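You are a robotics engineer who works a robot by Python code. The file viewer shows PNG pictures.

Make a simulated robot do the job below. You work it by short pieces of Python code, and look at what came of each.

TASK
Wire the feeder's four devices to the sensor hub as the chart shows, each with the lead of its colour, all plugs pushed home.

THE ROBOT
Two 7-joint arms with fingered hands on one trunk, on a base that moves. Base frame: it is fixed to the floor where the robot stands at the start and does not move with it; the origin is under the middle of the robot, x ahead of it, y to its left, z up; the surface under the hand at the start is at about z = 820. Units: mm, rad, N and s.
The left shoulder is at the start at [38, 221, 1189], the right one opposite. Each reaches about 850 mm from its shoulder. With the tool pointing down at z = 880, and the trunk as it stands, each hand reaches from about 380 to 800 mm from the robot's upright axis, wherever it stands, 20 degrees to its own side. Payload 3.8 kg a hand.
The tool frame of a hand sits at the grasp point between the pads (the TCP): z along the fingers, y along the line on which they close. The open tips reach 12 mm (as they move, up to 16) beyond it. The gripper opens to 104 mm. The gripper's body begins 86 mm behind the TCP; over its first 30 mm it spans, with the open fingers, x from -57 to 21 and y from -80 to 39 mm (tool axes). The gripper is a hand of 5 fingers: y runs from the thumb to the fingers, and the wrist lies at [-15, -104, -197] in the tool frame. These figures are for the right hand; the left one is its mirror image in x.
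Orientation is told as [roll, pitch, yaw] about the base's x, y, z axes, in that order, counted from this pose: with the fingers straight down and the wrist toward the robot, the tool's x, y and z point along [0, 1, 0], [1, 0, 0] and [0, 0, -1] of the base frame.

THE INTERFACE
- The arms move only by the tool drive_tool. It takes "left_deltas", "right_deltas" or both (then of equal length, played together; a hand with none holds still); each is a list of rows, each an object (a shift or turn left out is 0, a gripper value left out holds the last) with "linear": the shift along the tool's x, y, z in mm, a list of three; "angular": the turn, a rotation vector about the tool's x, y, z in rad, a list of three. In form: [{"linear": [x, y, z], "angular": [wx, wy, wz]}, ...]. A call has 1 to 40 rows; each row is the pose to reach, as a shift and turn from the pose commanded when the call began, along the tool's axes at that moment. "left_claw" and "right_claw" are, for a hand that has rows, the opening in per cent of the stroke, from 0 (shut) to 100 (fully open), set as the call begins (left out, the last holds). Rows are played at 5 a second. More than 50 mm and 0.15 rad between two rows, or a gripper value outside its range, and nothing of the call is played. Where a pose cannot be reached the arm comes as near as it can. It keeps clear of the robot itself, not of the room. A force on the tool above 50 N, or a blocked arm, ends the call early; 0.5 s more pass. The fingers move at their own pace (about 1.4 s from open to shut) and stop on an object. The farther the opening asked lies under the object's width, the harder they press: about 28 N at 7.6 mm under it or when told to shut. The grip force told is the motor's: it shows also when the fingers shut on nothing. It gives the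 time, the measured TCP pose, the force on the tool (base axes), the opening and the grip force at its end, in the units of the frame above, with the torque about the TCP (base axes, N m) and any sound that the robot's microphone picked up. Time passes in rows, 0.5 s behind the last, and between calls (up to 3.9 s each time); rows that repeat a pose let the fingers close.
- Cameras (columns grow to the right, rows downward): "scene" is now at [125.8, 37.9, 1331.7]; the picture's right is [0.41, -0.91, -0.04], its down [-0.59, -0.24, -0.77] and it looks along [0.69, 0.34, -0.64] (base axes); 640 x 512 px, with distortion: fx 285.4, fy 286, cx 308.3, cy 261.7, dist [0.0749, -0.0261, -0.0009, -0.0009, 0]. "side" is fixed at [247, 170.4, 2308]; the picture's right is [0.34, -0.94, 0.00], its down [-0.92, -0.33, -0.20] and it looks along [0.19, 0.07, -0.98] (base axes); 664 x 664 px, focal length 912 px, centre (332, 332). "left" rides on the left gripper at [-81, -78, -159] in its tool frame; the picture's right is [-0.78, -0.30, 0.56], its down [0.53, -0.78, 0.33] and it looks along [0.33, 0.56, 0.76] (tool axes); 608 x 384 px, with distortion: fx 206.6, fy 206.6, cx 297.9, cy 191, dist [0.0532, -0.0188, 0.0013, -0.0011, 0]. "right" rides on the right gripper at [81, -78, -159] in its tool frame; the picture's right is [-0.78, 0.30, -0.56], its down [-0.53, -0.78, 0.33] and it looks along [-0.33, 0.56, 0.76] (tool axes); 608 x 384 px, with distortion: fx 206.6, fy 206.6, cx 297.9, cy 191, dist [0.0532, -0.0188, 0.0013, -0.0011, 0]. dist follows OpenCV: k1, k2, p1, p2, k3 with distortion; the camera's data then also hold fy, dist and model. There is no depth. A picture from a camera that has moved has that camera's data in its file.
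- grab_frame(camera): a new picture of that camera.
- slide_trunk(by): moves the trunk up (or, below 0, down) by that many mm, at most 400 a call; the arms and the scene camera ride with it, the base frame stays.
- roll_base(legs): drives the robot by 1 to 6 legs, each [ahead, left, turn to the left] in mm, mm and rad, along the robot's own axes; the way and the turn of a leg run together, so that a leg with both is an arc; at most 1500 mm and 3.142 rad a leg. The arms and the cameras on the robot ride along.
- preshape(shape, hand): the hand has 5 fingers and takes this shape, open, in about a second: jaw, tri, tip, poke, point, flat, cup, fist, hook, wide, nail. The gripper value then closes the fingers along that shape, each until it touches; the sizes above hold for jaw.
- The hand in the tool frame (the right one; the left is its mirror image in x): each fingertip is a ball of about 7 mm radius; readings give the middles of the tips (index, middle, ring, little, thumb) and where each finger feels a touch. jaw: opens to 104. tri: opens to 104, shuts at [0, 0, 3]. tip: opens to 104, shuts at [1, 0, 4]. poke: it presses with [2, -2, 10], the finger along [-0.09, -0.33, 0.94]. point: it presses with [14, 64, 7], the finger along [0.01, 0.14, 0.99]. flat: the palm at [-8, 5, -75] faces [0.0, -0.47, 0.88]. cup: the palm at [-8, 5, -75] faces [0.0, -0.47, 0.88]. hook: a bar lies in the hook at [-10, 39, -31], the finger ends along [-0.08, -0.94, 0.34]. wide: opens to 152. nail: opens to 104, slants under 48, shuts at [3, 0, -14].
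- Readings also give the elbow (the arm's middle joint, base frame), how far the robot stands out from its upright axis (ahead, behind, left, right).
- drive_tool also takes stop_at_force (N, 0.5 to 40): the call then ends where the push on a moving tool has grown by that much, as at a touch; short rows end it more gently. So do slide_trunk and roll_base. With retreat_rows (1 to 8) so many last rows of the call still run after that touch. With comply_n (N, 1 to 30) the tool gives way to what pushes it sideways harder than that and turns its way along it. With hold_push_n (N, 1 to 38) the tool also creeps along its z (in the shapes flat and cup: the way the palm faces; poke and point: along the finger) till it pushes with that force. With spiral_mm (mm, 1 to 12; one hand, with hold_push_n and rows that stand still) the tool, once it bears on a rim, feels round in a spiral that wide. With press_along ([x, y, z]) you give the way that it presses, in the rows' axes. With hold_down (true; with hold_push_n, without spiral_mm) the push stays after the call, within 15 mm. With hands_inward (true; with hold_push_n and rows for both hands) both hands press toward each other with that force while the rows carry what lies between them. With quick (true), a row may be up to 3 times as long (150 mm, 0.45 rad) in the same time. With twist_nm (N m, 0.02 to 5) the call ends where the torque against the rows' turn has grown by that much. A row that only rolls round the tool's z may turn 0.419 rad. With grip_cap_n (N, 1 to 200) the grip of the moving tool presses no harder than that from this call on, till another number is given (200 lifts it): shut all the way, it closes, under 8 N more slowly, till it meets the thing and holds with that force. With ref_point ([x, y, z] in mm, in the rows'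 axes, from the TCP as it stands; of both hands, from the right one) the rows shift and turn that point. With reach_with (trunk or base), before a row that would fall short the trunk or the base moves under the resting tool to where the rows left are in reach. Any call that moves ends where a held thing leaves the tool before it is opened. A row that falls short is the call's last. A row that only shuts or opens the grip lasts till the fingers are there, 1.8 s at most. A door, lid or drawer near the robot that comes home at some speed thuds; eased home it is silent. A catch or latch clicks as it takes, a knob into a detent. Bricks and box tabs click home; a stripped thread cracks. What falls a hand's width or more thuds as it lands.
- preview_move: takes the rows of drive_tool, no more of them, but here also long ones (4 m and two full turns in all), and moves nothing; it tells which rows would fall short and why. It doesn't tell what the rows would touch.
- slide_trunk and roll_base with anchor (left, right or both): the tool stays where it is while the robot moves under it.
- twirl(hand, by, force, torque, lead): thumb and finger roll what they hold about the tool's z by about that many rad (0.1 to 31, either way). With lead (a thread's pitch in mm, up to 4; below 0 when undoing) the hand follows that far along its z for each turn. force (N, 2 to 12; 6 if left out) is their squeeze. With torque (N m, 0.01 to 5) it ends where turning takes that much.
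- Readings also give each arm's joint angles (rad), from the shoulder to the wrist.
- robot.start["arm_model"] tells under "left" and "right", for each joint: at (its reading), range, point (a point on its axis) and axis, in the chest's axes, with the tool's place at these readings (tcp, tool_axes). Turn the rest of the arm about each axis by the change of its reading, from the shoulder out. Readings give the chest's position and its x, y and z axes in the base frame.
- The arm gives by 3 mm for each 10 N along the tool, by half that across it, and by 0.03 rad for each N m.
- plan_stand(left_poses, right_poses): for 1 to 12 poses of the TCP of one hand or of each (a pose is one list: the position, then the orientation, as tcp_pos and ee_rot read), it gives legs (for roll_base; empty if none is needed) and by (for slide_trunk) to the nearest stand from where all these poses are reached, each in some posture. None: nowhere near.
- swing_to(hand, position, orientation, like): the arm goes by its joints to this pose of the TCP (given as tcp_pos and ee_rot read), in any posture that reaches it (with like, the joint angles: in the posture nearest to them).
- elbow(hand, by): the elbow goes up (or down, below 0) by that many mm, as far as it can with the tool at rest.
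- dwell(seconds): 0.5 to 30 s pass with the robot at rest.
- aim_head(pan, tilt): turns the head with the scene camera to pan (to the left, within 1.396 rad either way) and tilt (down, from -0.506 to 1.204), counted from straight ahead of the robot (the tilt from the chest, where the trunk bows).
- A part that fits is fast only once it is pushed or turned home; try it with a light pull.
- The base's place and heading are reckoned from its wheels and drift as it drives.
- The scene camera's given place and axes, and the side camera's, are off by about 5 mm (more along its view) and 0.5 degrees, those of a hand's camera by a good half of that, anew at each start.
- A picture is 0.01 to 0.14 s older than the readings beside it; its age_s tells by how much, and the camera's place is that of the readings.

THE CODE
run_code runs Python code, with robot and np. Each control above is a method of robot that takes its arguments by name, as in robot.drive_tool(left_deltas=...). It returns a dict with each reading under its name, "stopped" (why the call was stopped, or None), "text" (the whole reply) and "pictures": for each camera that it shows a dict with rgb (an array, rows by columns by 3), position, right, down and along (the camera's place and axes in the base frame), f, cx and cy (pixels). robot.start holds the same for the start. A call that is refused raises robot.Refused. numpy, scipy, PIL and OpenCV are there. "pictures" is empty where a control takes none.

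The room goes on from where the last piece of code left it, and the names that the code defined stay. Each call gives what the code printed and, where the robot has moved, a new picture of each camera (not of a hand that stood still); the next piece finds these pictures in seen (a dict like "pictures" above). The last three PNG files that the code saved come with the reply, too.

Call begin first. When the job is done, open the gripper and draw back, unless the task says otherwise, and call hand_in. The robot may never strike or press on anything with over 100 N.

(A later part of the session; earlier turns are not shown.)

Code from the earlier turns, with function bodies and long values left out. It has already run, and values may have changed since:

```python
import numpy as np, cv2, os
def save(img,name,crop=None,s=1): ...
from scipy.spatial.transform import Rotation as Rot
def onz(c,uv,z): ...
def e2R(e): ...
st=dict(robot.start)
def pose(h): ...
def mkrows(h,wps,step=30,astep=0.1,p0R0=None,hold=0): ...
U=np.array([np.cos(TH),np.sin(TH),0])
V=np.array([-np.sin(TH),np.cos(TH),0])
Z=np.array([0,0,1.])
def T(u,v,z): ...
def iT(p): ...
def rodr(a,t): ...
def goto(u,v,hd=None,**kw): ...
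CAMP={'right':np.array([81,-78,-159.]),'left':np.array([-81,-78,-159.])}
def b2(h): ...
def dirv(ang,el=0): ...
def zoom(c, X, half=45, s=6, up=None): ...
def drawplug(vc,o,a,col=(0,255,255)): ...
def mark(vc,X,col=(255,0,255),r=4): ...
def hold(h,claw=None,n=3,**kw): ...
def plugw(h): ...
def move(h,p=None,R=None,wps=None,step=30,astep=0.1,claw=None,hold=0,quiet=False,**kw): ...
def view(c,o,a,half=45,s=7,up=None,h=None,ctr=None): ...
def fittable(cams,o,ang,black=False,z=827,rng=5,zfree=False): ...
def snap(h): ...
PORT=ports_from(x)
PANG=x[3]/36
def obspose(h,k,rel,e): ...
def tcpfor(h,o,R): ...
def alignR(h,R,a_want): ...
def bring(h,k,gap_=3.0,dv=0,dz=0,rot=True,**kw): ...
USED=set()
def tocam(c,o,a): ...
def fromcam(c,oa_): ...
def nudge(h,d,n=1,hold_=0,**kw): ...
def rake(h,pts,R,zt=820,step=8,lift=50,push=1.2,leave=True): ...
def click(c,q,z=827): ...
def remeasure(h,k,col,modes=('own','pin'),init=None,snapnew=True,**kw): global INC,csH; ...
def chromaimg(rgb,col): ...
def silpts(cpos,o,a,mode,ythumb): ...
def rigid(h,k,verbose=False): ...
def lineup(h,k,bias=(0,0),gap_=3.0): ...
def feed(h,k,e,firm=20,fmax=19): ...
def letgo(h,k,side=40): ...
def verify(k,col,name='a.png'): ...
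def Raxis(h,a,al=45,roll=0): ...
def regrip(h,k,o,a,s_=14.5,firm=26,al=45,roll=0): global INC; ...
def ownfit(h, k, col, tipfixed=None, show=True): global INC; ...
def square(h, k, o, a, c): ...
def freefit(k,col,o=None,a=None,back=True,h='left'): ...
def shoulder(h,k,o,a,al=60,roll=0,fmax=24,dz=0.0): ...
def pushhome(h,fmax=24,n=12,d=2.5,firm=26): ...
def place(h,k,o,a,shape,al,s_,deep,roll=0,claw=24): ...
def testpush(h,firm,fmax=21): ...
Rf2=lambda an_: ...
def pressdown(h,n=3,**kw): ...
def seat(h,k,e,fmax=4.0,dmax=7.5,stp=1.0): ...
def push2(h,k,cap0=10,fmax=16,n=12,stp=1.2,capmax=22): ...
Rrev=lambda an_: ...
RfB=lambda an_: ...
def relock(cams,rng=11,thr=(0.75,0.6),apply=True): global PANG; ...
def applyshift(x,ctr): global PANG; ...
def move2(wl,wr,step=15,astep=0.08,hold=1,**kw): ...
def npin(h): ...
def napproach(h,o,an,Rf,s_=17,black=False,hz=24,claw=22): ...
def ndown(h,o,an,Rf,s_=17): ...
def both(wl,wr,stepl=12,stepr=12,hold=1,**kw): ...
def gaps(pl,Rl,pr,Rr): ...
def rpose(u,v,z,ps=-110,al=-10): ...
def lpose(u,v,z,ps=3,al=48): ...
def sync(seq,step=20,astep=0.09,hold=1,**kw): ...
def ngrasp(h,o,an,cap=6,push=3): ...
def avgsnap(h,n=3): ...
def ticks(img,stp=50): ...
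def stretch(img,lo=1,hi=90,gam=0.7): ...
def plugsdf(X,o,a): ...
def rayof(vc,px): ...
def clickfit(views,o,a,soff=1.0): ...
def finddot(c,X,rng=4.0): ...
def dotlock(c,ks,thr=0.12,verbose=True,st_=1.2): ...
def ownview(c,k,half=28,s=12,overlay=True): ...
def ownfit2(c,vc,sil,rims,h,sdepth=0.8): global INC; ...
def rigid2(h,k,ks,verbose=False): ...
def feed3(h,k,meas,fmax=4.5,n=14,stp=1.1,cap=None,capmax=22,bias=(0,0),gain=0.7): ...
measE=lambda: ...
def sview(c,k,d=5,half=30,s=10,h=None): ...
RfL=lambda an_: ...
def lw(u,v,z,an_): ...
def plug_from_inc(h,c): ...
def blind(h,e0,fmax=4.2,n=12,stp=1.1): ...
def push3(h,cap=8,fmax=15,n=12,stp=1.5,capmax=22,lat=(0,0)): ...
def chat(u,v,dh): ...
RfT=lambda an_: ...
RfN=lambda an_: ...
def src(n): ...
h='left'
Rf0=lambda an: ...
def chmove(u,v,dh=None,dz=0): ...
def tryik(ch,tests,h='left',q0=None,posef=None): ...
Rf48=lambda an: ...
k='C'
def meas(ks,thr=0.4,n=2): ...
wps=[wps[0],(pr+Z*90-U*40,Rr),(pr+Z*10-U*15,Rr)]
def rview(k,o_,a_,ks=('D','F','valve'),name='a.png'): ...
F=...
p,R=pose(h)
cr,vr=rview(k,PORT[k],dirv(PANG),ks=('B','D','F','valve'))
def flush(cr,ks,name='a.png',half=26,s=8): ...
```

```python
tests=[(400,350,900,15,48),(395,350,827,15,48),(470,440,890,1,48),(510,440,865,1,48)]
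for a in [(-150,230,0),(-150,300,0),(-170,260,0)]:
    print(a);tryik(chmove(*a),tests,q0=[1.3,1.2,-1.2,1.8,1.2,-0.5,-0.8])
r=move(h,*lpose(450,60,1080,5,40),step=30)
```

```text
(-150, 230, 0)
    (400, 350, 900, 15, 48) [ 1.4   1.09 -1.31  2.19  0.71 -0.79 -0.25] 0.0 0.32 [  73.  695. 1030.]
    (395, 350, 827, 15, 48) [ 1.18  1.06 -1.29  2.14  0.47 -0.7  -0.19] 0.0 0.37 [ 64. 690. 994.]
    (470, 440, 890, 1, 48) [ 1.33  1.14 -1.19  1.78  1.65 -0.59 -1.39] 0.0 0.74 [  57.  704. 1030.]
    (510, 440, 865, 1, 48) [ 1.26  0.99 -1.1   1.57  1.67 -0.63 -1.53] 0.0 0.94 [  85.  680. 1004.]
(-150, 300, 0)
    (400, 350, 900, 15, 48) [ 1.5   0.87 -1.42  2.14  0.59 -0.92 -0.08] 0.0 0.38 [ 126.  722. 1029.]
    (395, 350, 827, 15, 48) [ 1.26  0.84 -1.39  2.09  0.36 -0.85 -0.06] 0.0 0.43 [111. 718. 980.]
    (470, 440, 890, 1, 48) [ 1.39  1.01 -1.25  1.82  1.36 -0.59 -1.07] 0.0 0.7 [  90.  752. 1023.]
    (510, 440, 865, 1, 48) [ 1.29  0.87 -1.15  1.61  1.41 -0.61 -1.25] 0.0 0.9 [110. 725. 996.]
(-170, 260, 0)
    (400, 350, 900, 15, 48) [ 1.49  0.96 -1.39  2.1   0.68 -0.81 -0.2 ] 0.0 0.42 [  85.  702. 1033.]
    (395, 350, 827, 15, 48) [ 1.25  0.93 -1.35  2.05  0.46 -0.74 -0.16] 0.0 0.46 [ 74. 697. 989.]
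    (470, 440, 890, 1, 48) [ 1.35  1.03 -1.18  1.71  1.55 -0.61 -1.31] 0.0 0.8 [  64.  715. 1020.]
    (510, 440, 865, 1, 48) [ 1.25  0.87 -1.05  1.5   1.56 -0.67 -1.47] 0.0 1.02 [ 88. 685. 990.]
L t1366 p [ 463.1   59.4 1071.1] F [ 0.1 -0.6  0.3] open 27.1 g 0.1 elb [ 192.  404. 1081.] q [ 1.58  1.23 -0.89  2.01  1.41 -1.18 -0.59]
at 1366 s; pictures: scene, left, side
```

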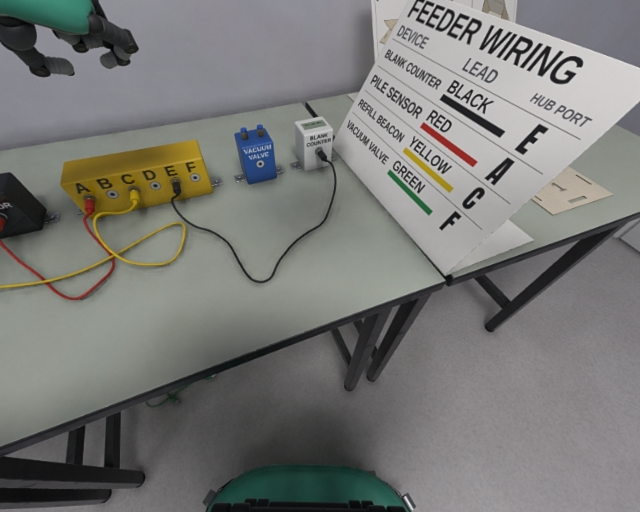

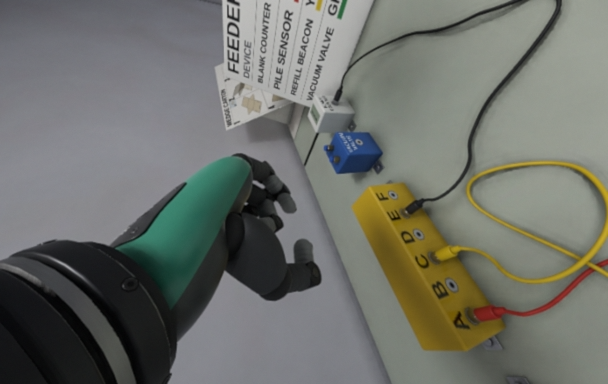

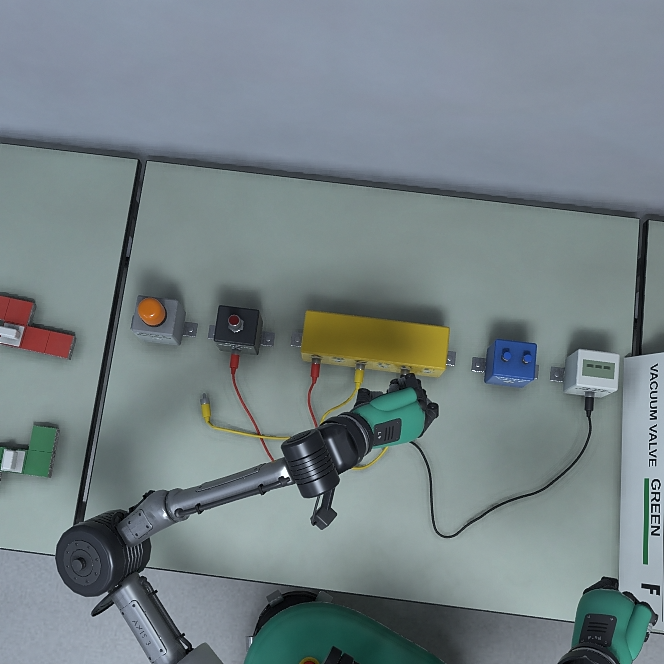

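```python
goto(-150,295)
r=move(h,*lpose(440,340,970,5,40),step=30,hold=3)
c0=avgsnap(h,2)
r=move(h,*lpose(440,440,930,5,45),step=20,hold=3)
c1=avgsnap(h,2)
x=relock([c0,c1],rng=16,apply=False)
ims=[]
for c_ in (c0,c1):
    vc=dict(c_);vc['rgb']=c_['rgb'].copy()
    for kk in PORT: mark(vc,PORT[kk],r=2)
    ims.append(vc['rgb'])
save(np.vstack(ims),'a.png',s=1.8)
```

```text
> stops so far: 1
base [-155.36  290.28    0.  ] 0.222
L t1373 p [450.6 340.7 961.6] F [-0.6 -0.4  0.3] open 27.1 g 0.1 elb [ 145.  695. 1030.] q [ 1.47  0.75 -1.1   1.88  1.17 -1.   -0.64]
L t1375 p [450.8 442.1 921. ] F [-0.2 -0.4 -0.2] open 27.1 g 0.1 elb [  73.  754. 1020.] q [ 1.29  1.06 -1.04  1.96  1.28 -0.77 -0.91]
left {'B': ([-0.1, 2.3], np.float64(0.96)), 'beacon': ([1.5, 4.8], np.float64(0.88))}
left {'beacon': ([0.9, 3.6], np.float64(0.92))}
shift [1.07 4.39 0.28 2.  ] res [ 0.5  0.  -0.1  0.   0.  -0. ]
at 1375 s; pictures: scene, right, left, side, a.png
```

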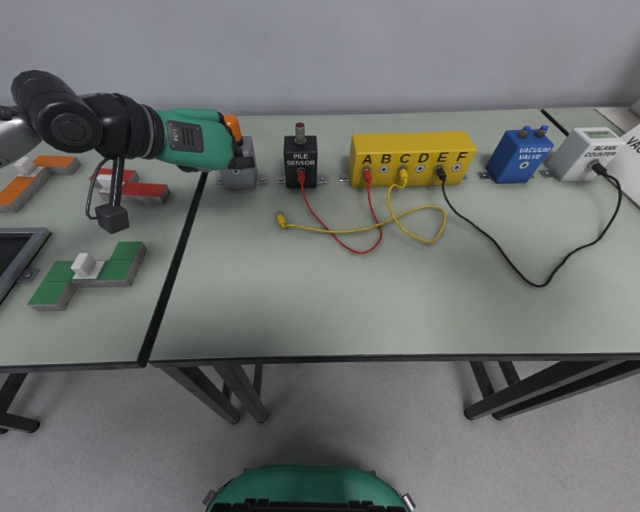

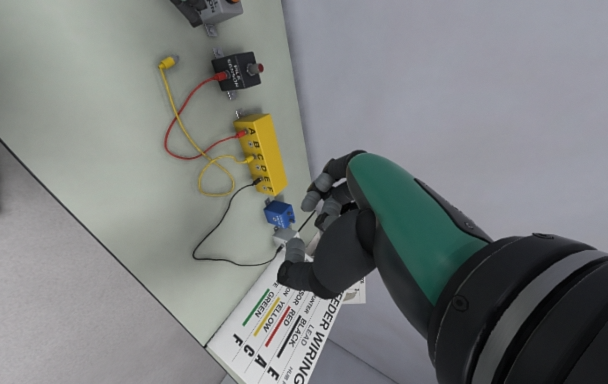

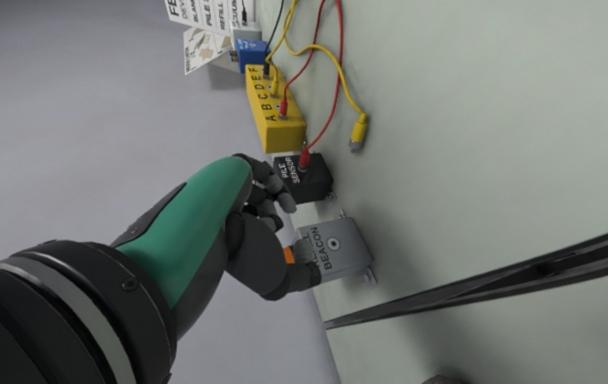

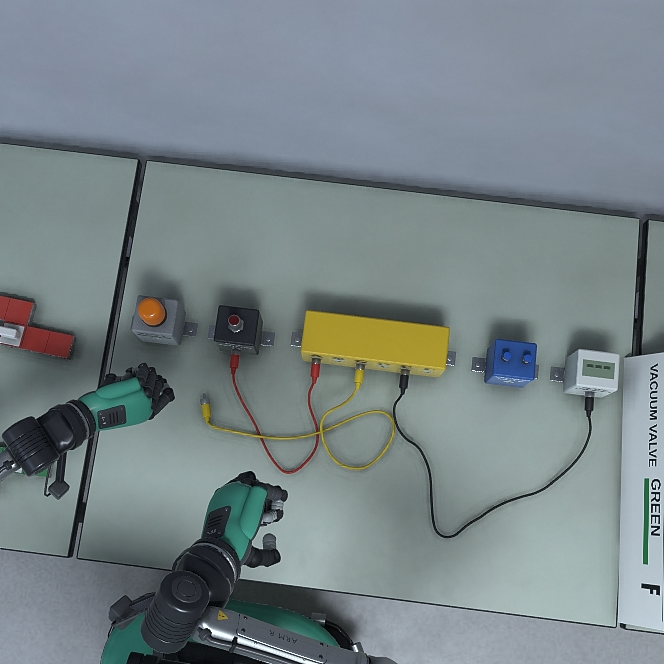

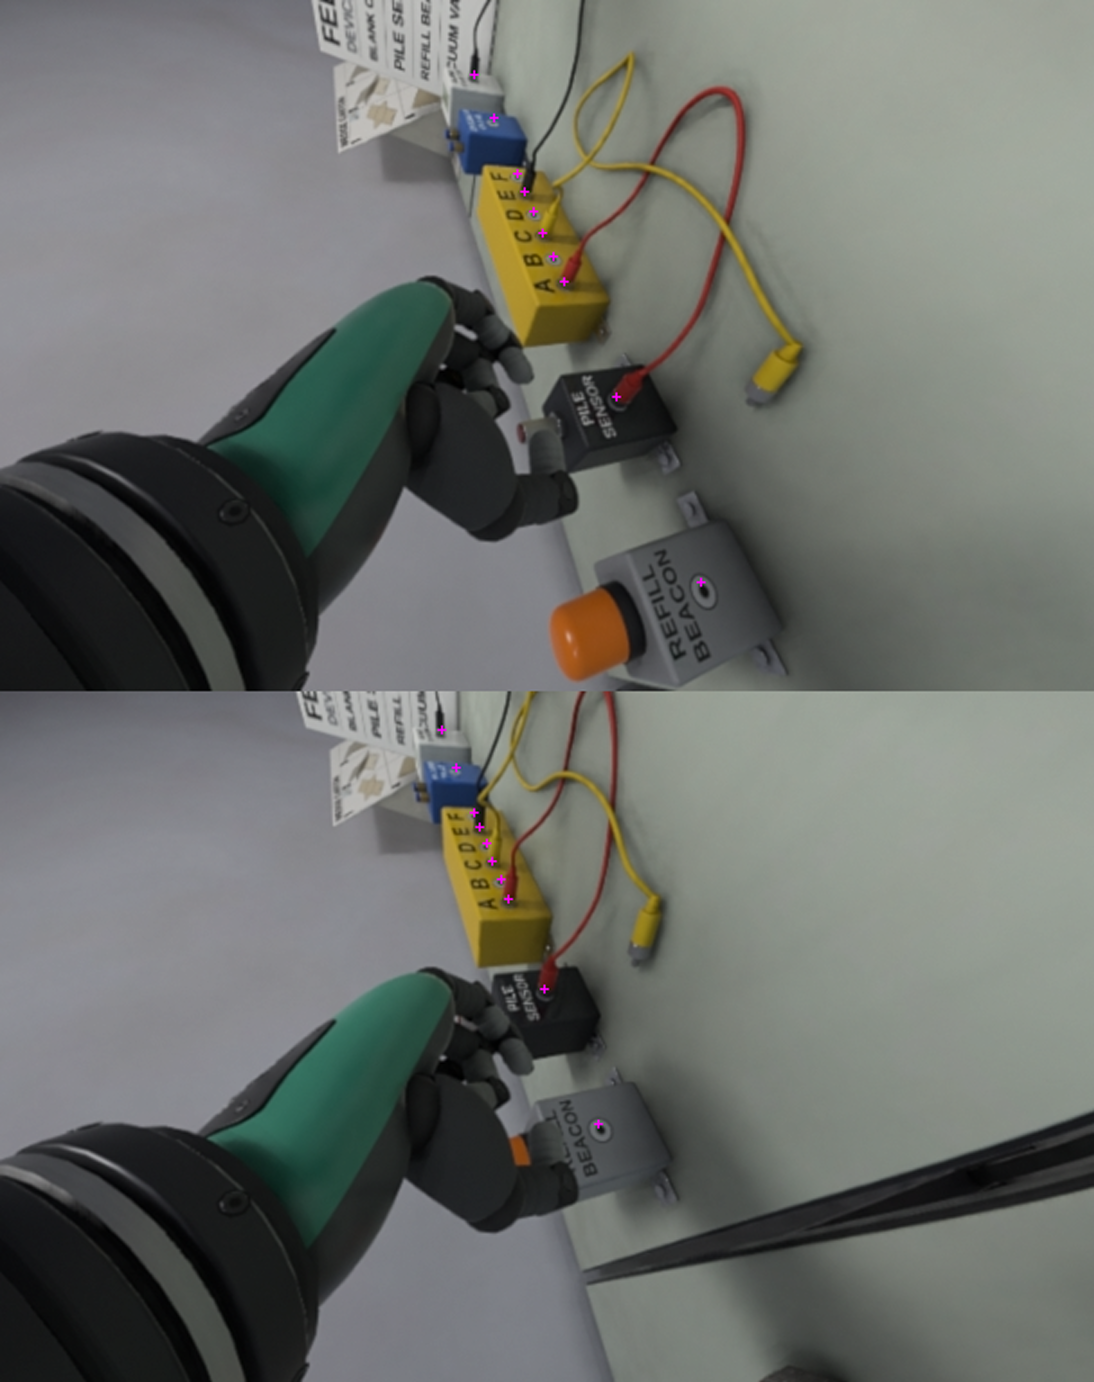

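```python
x=relock([c0,c1],rng=16,apply=True)
o=onz(c0,(762/1.8,395/1.8),827);o2_=onz(c0,(793/1.8,350/1.8),827);an=np.arctan2((o-o2_)@V,(o-o2_)@U);print(iT(o),np.degrees(an))
o,an=fittable([c0,c1],o,an,False,rng=6)
v0=np.hstack([view(c_,o,dirv(an),40,5)['rgb'] for c_ in (c0,c1)])
g=o-dirv(an)*20;Rk=Rf48(an)
move(h,g+Z*60-Rk@npin(h),Rk,step=20,claw=22,quiet=True)
an0=an;o0=o.copy()
o,an,c=napproach(h,o,an,Rf48,s_=20)
o=(o+2*o0)/3;an=(an+3*an0)/4
c=ndown(h,o,an,Rf48,19)
save(np.hstack([v0,view(c,o,dirv(an),40,5,h='left')['rgb']]),'a.png')
```

```text
left {'B': ([-0.1, 2.3], np.float64(0.96)), 'beacon': ([1.5, 4.8], np.float64(0.88))}
left {'beacon': ([0.9, 3.6], np.float64(0.92))}
shift [1.07 4.39 0.28 2.  ] res [ 0.5  0.  -0.1  0.   0.  -0. ]
[439.21 356.76 827.  ] 20.3292315113824
fit [441.7 353.9 827. ] ang 16.6 score 0.90 shift [ 2.22 -1.93 -1.32]
fit [439.4 355.  827. ] ang 19.0 score 0.79 shift [-2.17  0.47  0.85]
STOPPED: stopped in row 12 (left hand): the force on the tool changed by as much as was asked; the commanded pose now lies on the row's line, as far along as the tool got
L t1382 p [434.  352.9 820.2] F [0.7 0.1 2.2] open 23.0 g 0.0 elb [101. 695. 948.] q [ 1.08  0.76 -1.17  1.99  0.39 -0.88 -0.22]
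 touch [None, None, None, None, [-6.8, -14.5, -7.5]] tips [array([429. , 331.4, 828.3]), array([415.9, 367.3, 829.2])] want [422.8 348.6 827. ]
at 1382 s; pictures: scene, left, side, a.png
```

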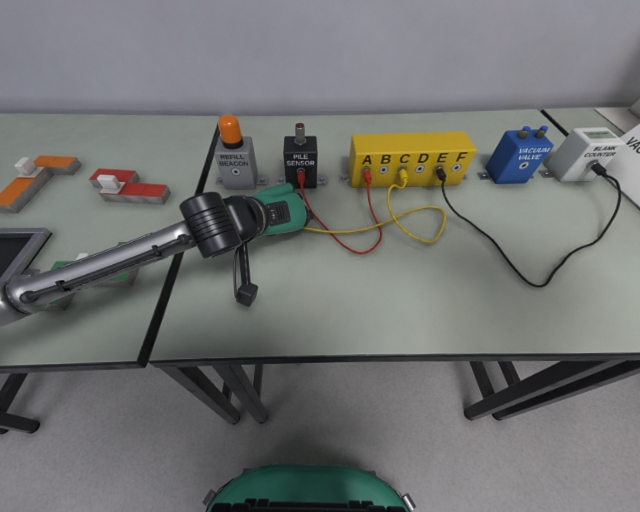

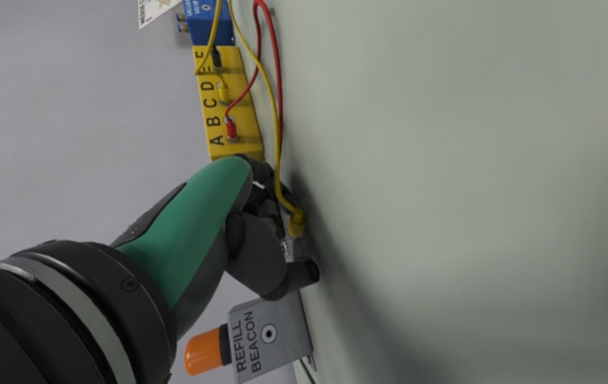

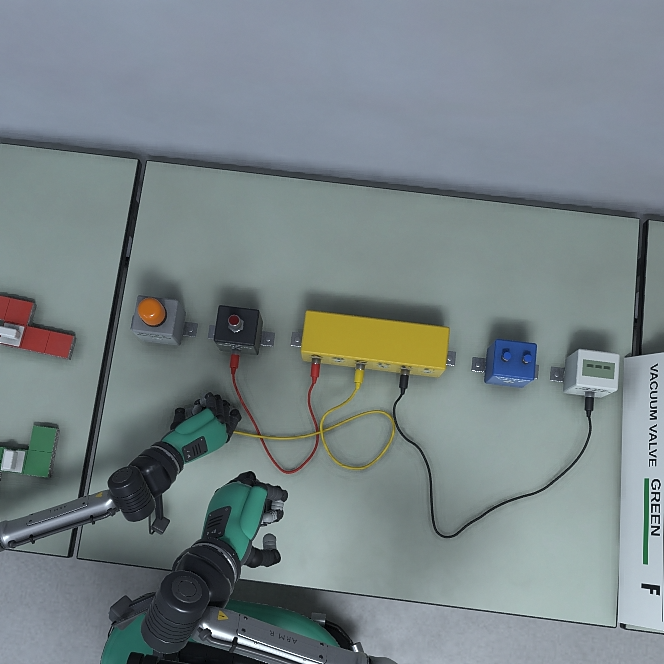

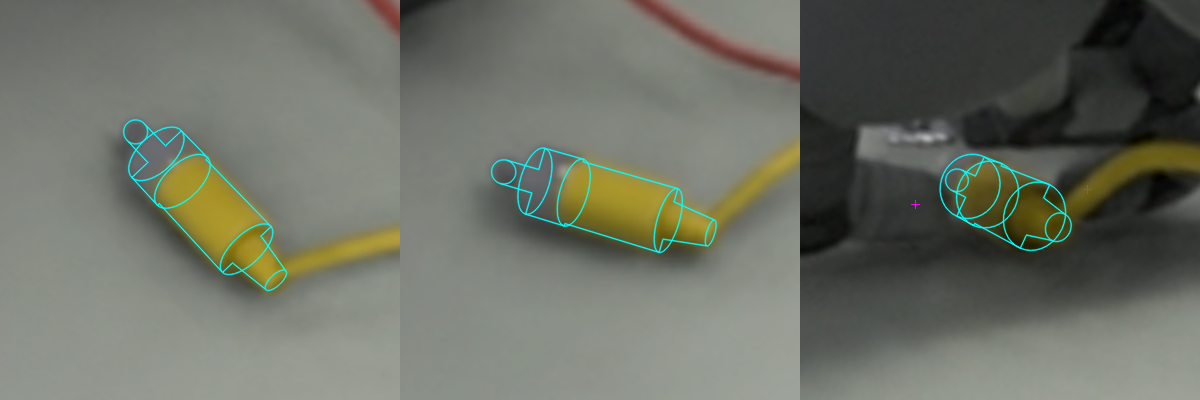

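```python
ngrasp(h,o,an,cap=12,push=3.5)
p,R=pose(h)
r=move(h,p+Z*25,R,step=3,hold=1)
print(st['left_touch'],st['left_fingertips'][0],st['left_fingertips'][4])
r=move(h,wps=[lpose(420,380,890,10,48),lpose(430,425,915,2,48)],step=8,astep=0.05,hold=3)
print(st['left_touch'])
k='beacon'
c=avgsnap(h,4);INC=tocam(c,*plugw(h))
vc,raw=ownview(c,k,26,13)
save(np.hstack([vc['rgb'],ticks(raw)]),'a.png')
```

```text
grasp s=19.9 open 10.3 g 12.1 [[-2.6, 6.1, -10.7], None, None, None, [-1.2, -8.1, -11.2]] [[-4.2, 10.5, -14.0], [-2.8, -13.4, -15.8]] [array([425.4, 338.2, 827.2]), array([417.8, 360.9, 829.3])]
L t1386 p [435.1 353.2 843.4] F [-0.4  0.5 -1. ] open 9.7 g 5.7 elb [111. 697. 959.] q [ 1.12  0.77 -1.15  2.02  0.44 -0.92 -0.24]
[[-1.6, 5.8, -12.5], None, None, None, [-1.5, -8.1, -14.6]] [-2.7, 11.4, -14.3] [-3.1, -13.9, -14.9]
L t1390 p [443.5 424.5 907.6] F [ 0.3 -0.2 -1.6] open 9.7 g 5.3 elb [  67.  756. 1022.] q [ 1.28  1.07 -1.11  2.    1.21 -0.68 -0.9 ]
[[-1.9, 6.4, -12.2], None, None, None, [-2.2, -8.5, -13.6]]
tip [-62.13 -15.16  50.35] [0.26 0.23]
at 1390 s; pictures: scene, left, side, a.png
```

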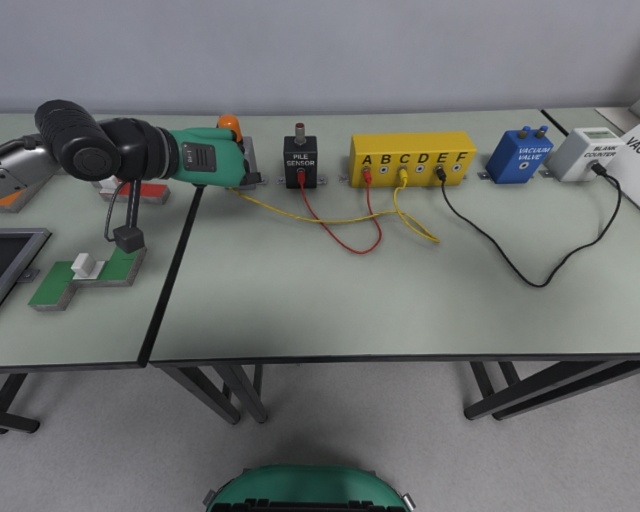

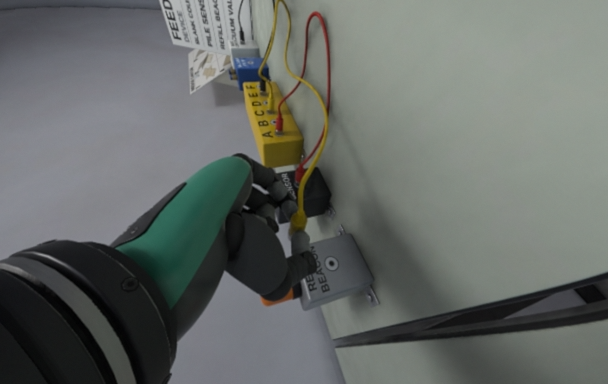

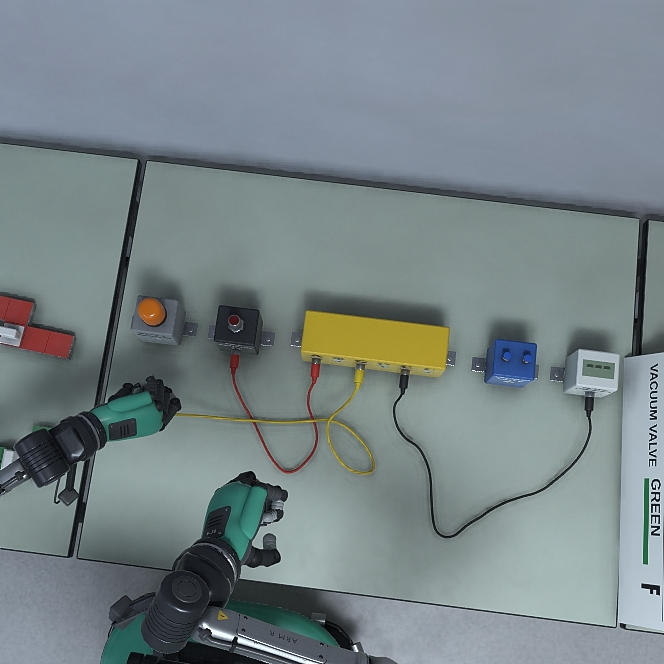

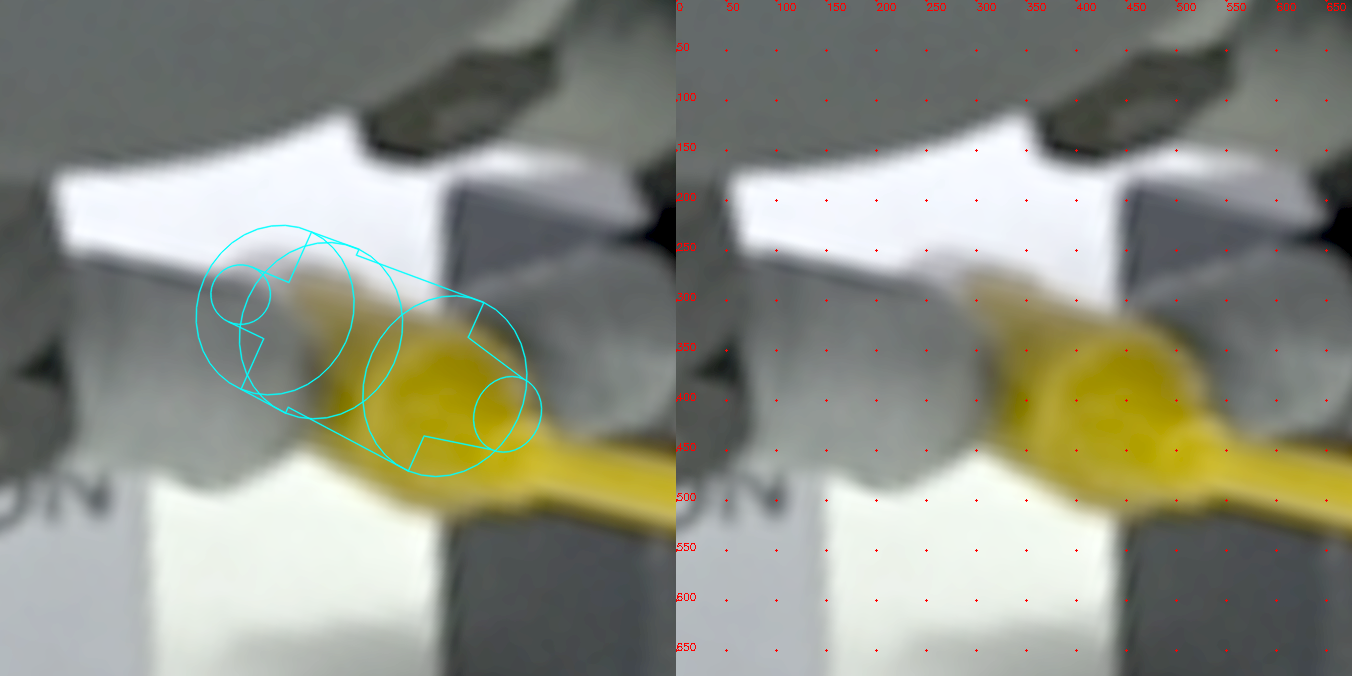

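```python
o2,a2=ownfit2(c,vc,[(340,272),(390,296),(428,312),(280,249),(240,258),(320,458),(370,485),(410,505)],[((445,512),-30,6.5),((362,420),-30,6.5),((470,327),-30,6.5),((518,370),-30,6.5)],h)
plug_from_inc(h,c)
p,R=pose(h);n_=dirv(PANG);R2=alignR(h,R,n_)
move(h,tcpfor(h,PORT[k]-n_*55+Z*10,R2),R2,step=8,astep=0.04,quiet=True)
bring(h,k,25);hold(h,None,2);b2(h)
c=dotlock(avgsnap(h,3),['beacon'],thr=0.4)
vc,raw=ownview(c,k,28,12);save(np.hstack([vc['rgb'],ticks(raw)]),'a.png');print(st['left_touch'])
for rel,e in [((-30,-130,215),(-33,29,-3)),((-20,-140,215),(-33,29,-3))]:
    pr,Rr=obspose('right',k,rel,e);print(rel,iT(pr).round());gaps(*pose('left'),pr,Rr)
```

```text
x [-0.59  0.52 -2.13] [1.2 0.8] res [-0.1  0.1  0.1  0.1 -0.   0.1  0.1 -0.   0.2  0.1  0.3  0.1]
inhand [ 8.  -2.4  0.7] [ 0.68 -0.02  0.73] s 18.6 off [-1.8 -0.7  1.6]
L t1394 p [481.6 438.6 859.8] F [-0.5  0.2 -0.7] open 9.7 g 5.4 elb [  84.  742. 1010.] q [ 1.26  0.99 -1.17  1.78  1.38 -0.59 -1.16]
left dots {'beacon': 0.41} [-0.1  0.6 -1.4] res 0.07
tip [-24.76  -0.45   0.52] [-0.02 -0.  ]
[[-1.7, 6.4, -11.9], None, None, None, [-2.4, -8.1, -13.5]]
(-30, -130, 215) [437. 242. 907.]
  ik 0 0.73 0 0.42 gap 139 (49, 'beacon') (53, 'hub')
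(-20, -140, 215) [447. 232. 907.]
  ik 0 0.73 0 0.43 gap 148 (49, 'beacon') (43, 'hub')
at 1394 s; pictures: scene, left, side, a.png
```

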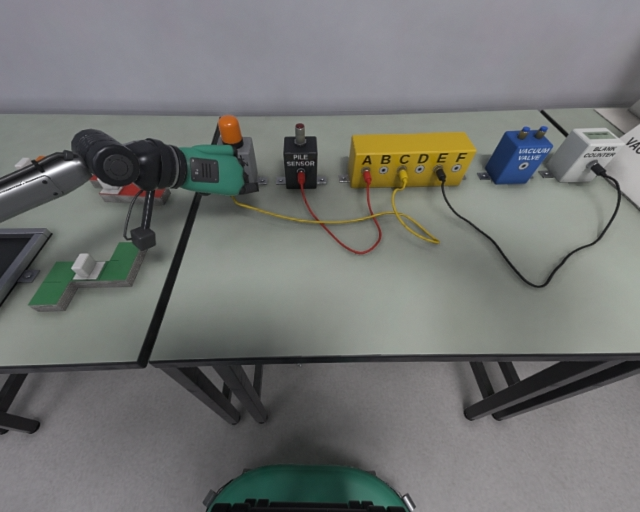

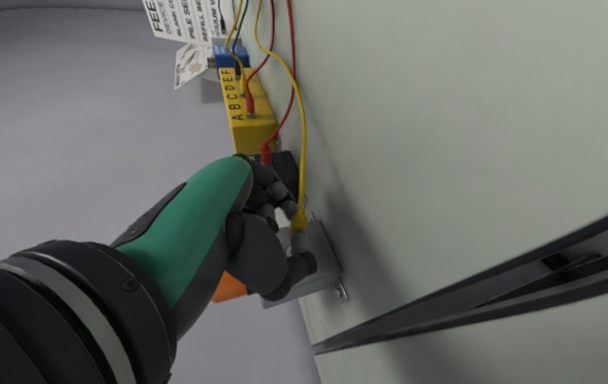

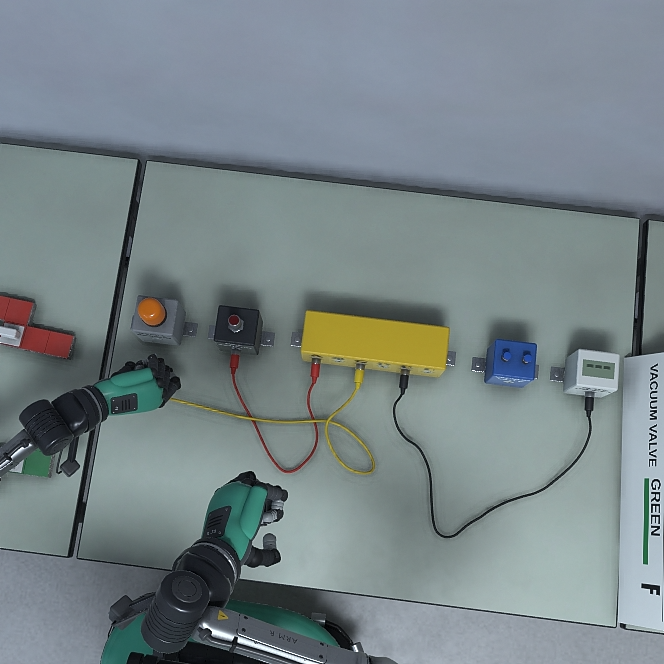

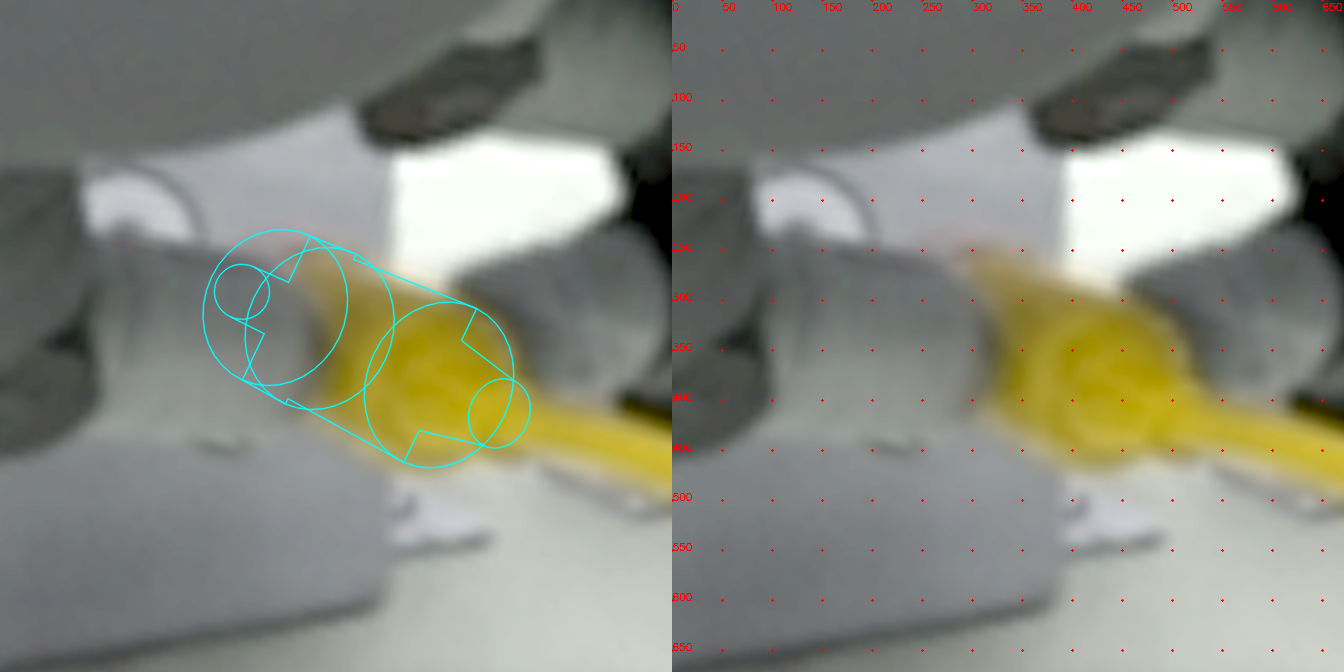

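```python
pr,Rr=obspose('right',k,(-30,-130,215),(-33,29,-3));cp_=pr+Rr@CAMP['right']
dn=Rr@np.array([-0.53,-0.78,0.33]);Rr=rodr(dn,-0.2)@Rr;pr=cp_-Rr@CAMP['right']+Z*5;print(iT(pr));gaps(*pose('left'),pr,Rr)
pa,Ra_=pose('right')
wr=[(T(330,220,1100),Ra_@Rot.from_rotvec(Rot.from_matrix(Ra_.T@Rr).as_rotvec()*0.6).as_matrix()),(pr+Z*80-U*30,Rr),(pr,Rr)]
print(robot.preview_move(right_deltas=mkrows('right',wr,50,0.15))['text'][:200])
r=move('right',wps=wr,step=25,astep=0.08,hold=1)
nudge(h,(3,0,8),4,3)
c,e=meas(['beacon'],0.6,3)
o_,a_=fromcam(c,INC)
cr,vr=rview(k,o_,a_,ks=('beacon',),name='b.png')
vc,raw=ownview(c,k,28,12);save(np.hstack([vc['rgb'],ticks(raw)]),'a.png')
```

```text
[435.8  279.12 901.23]
  ik 0 0.73 0 0.53 gap 104 (49, 'beacon') (56, 'pile')
every row is in reach
right fingertips at the last pose, as now bent (base frame): [[387.0, 363.0, 900.0], [381.0, 349.0, 942.0], [377.0, 332.0, 948.0], [375.0, 319.0, 952.0], [354.0, 372.0, 926.0]]
R t1399 p [437.2 280.7 902. ] F [-0.  -1.   0.7] open 27.0 g 0.1 elb [ 200.    3. 1140.] q [ 1.98  0.33 -1.8   1.21  1.79 -1.36  1.44]
  t1400 p [484.2 439.1 867.6] F [ 0.4  0.1 -0.7] open 9.7 g 5.7 [[-2.0, 5.6, -11.9], None, None, None, [-1.9, -7.7, -13.6]]
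no dots {'beacon': 0.07}
   tip [-19.34  -2.17   9.02] [0. 0.]
no dots {'beacon': 0.11}
tip [-19.34  -2.17   9.02] [0.03 0.04]
at 1400 s; pictures: scene, right, left, side, b.png, a.png
```

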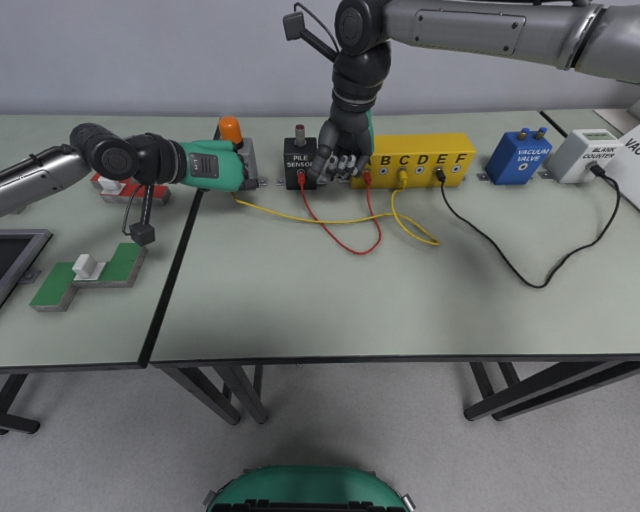

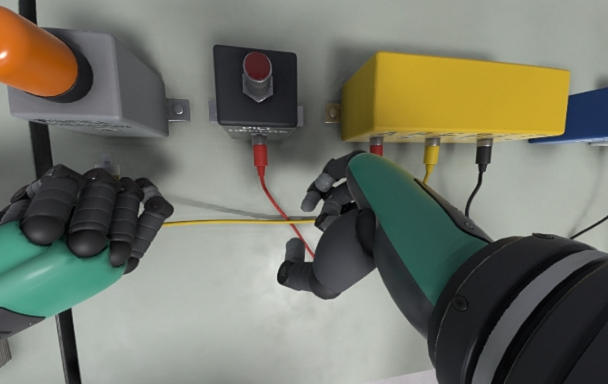

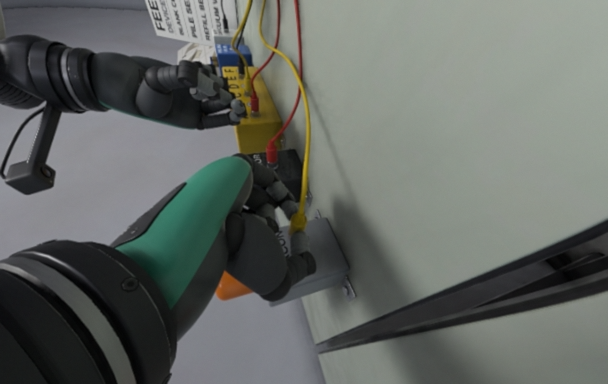

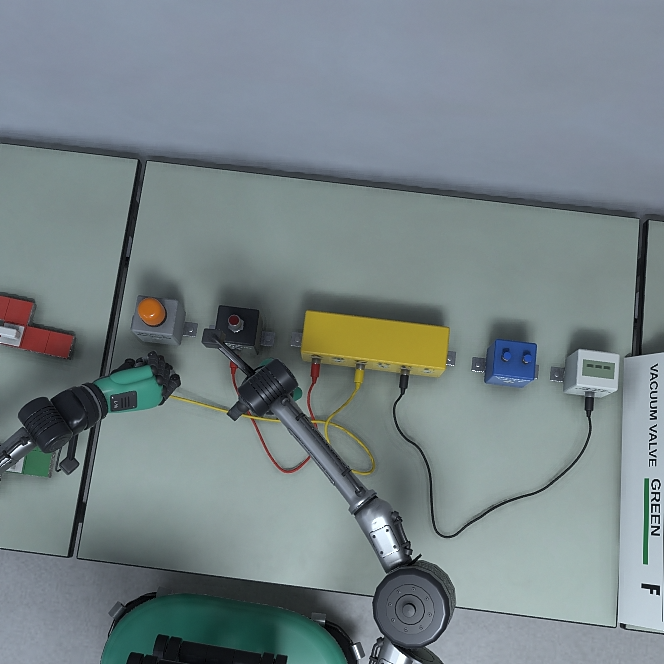

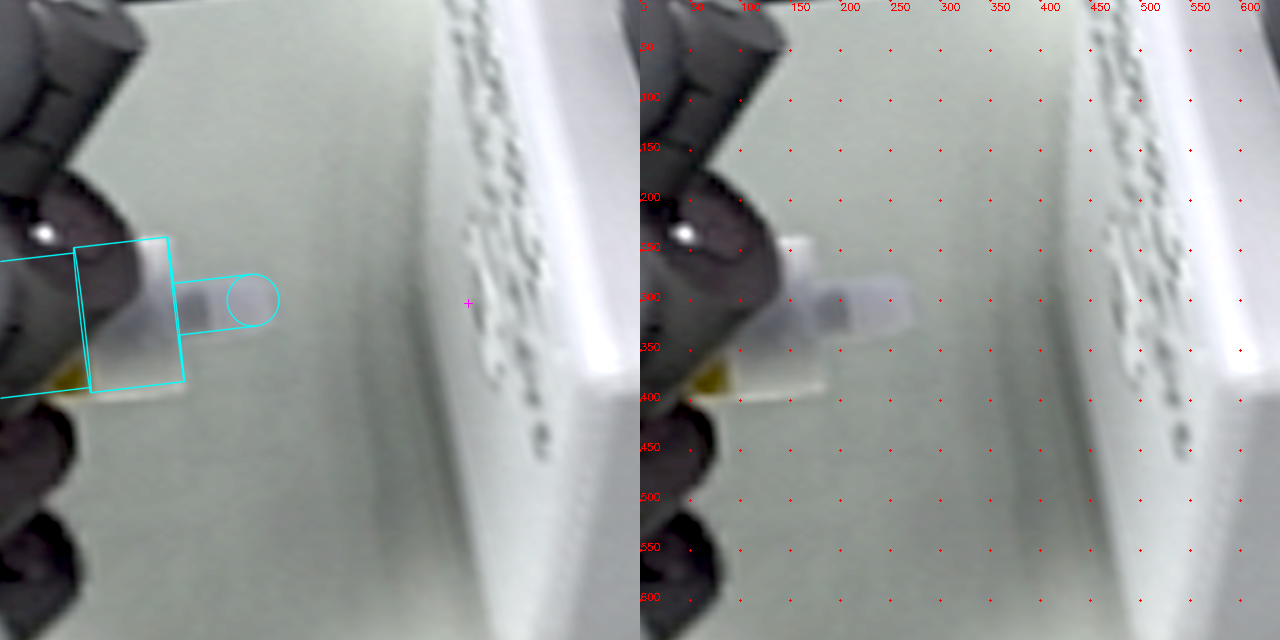

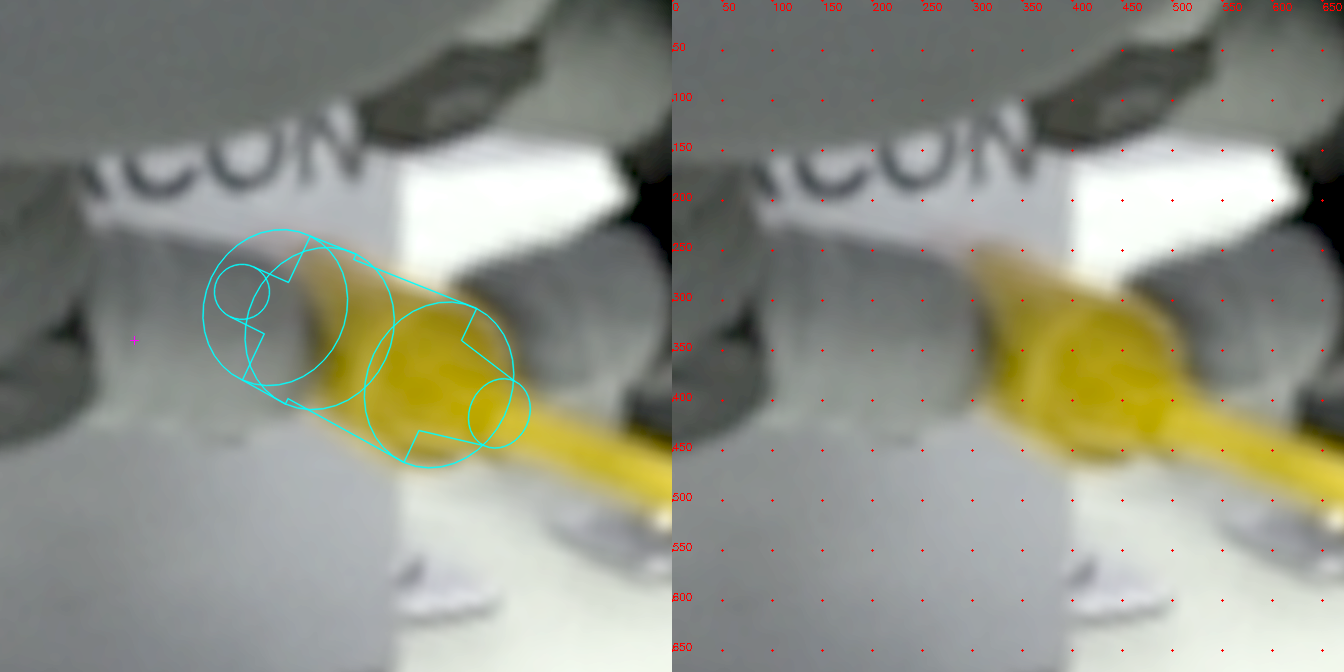

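```python
nudge(h,(4,0.5,-14),6,3)
c,e=meas(['beacon'],0.6,3)
o_,a_=fromcam(c,INC)
cr,vr=rview(k,o_,a_,ks=('beacon',),name='b.png')
vc,raw=ownview(c,k,28,12);save(np.hstack([vc['rgb'],ticks(raw)]),'a.png');print(iT(c['position']-snap(h)['position']))
```

```text
t1402 p [488.1 438.1 853.9] F [ 0.1 -0.3 -0.6] open 9.7 g 5.7 [[-2.9, 6.2, -12.6], None, None, None, [-3.2, -8.9, -13.9]]
   tip [-16.98  -1.71  -5.54] [0. 0.]
no dots {'beacon': 0.07}
tip [-16.98  -1.71  -5.54] [0.04 0.03]
[ 0.06  0.4  -0.44]
at 1402 s; pictures: scene, left, side, b.png, a.png
```

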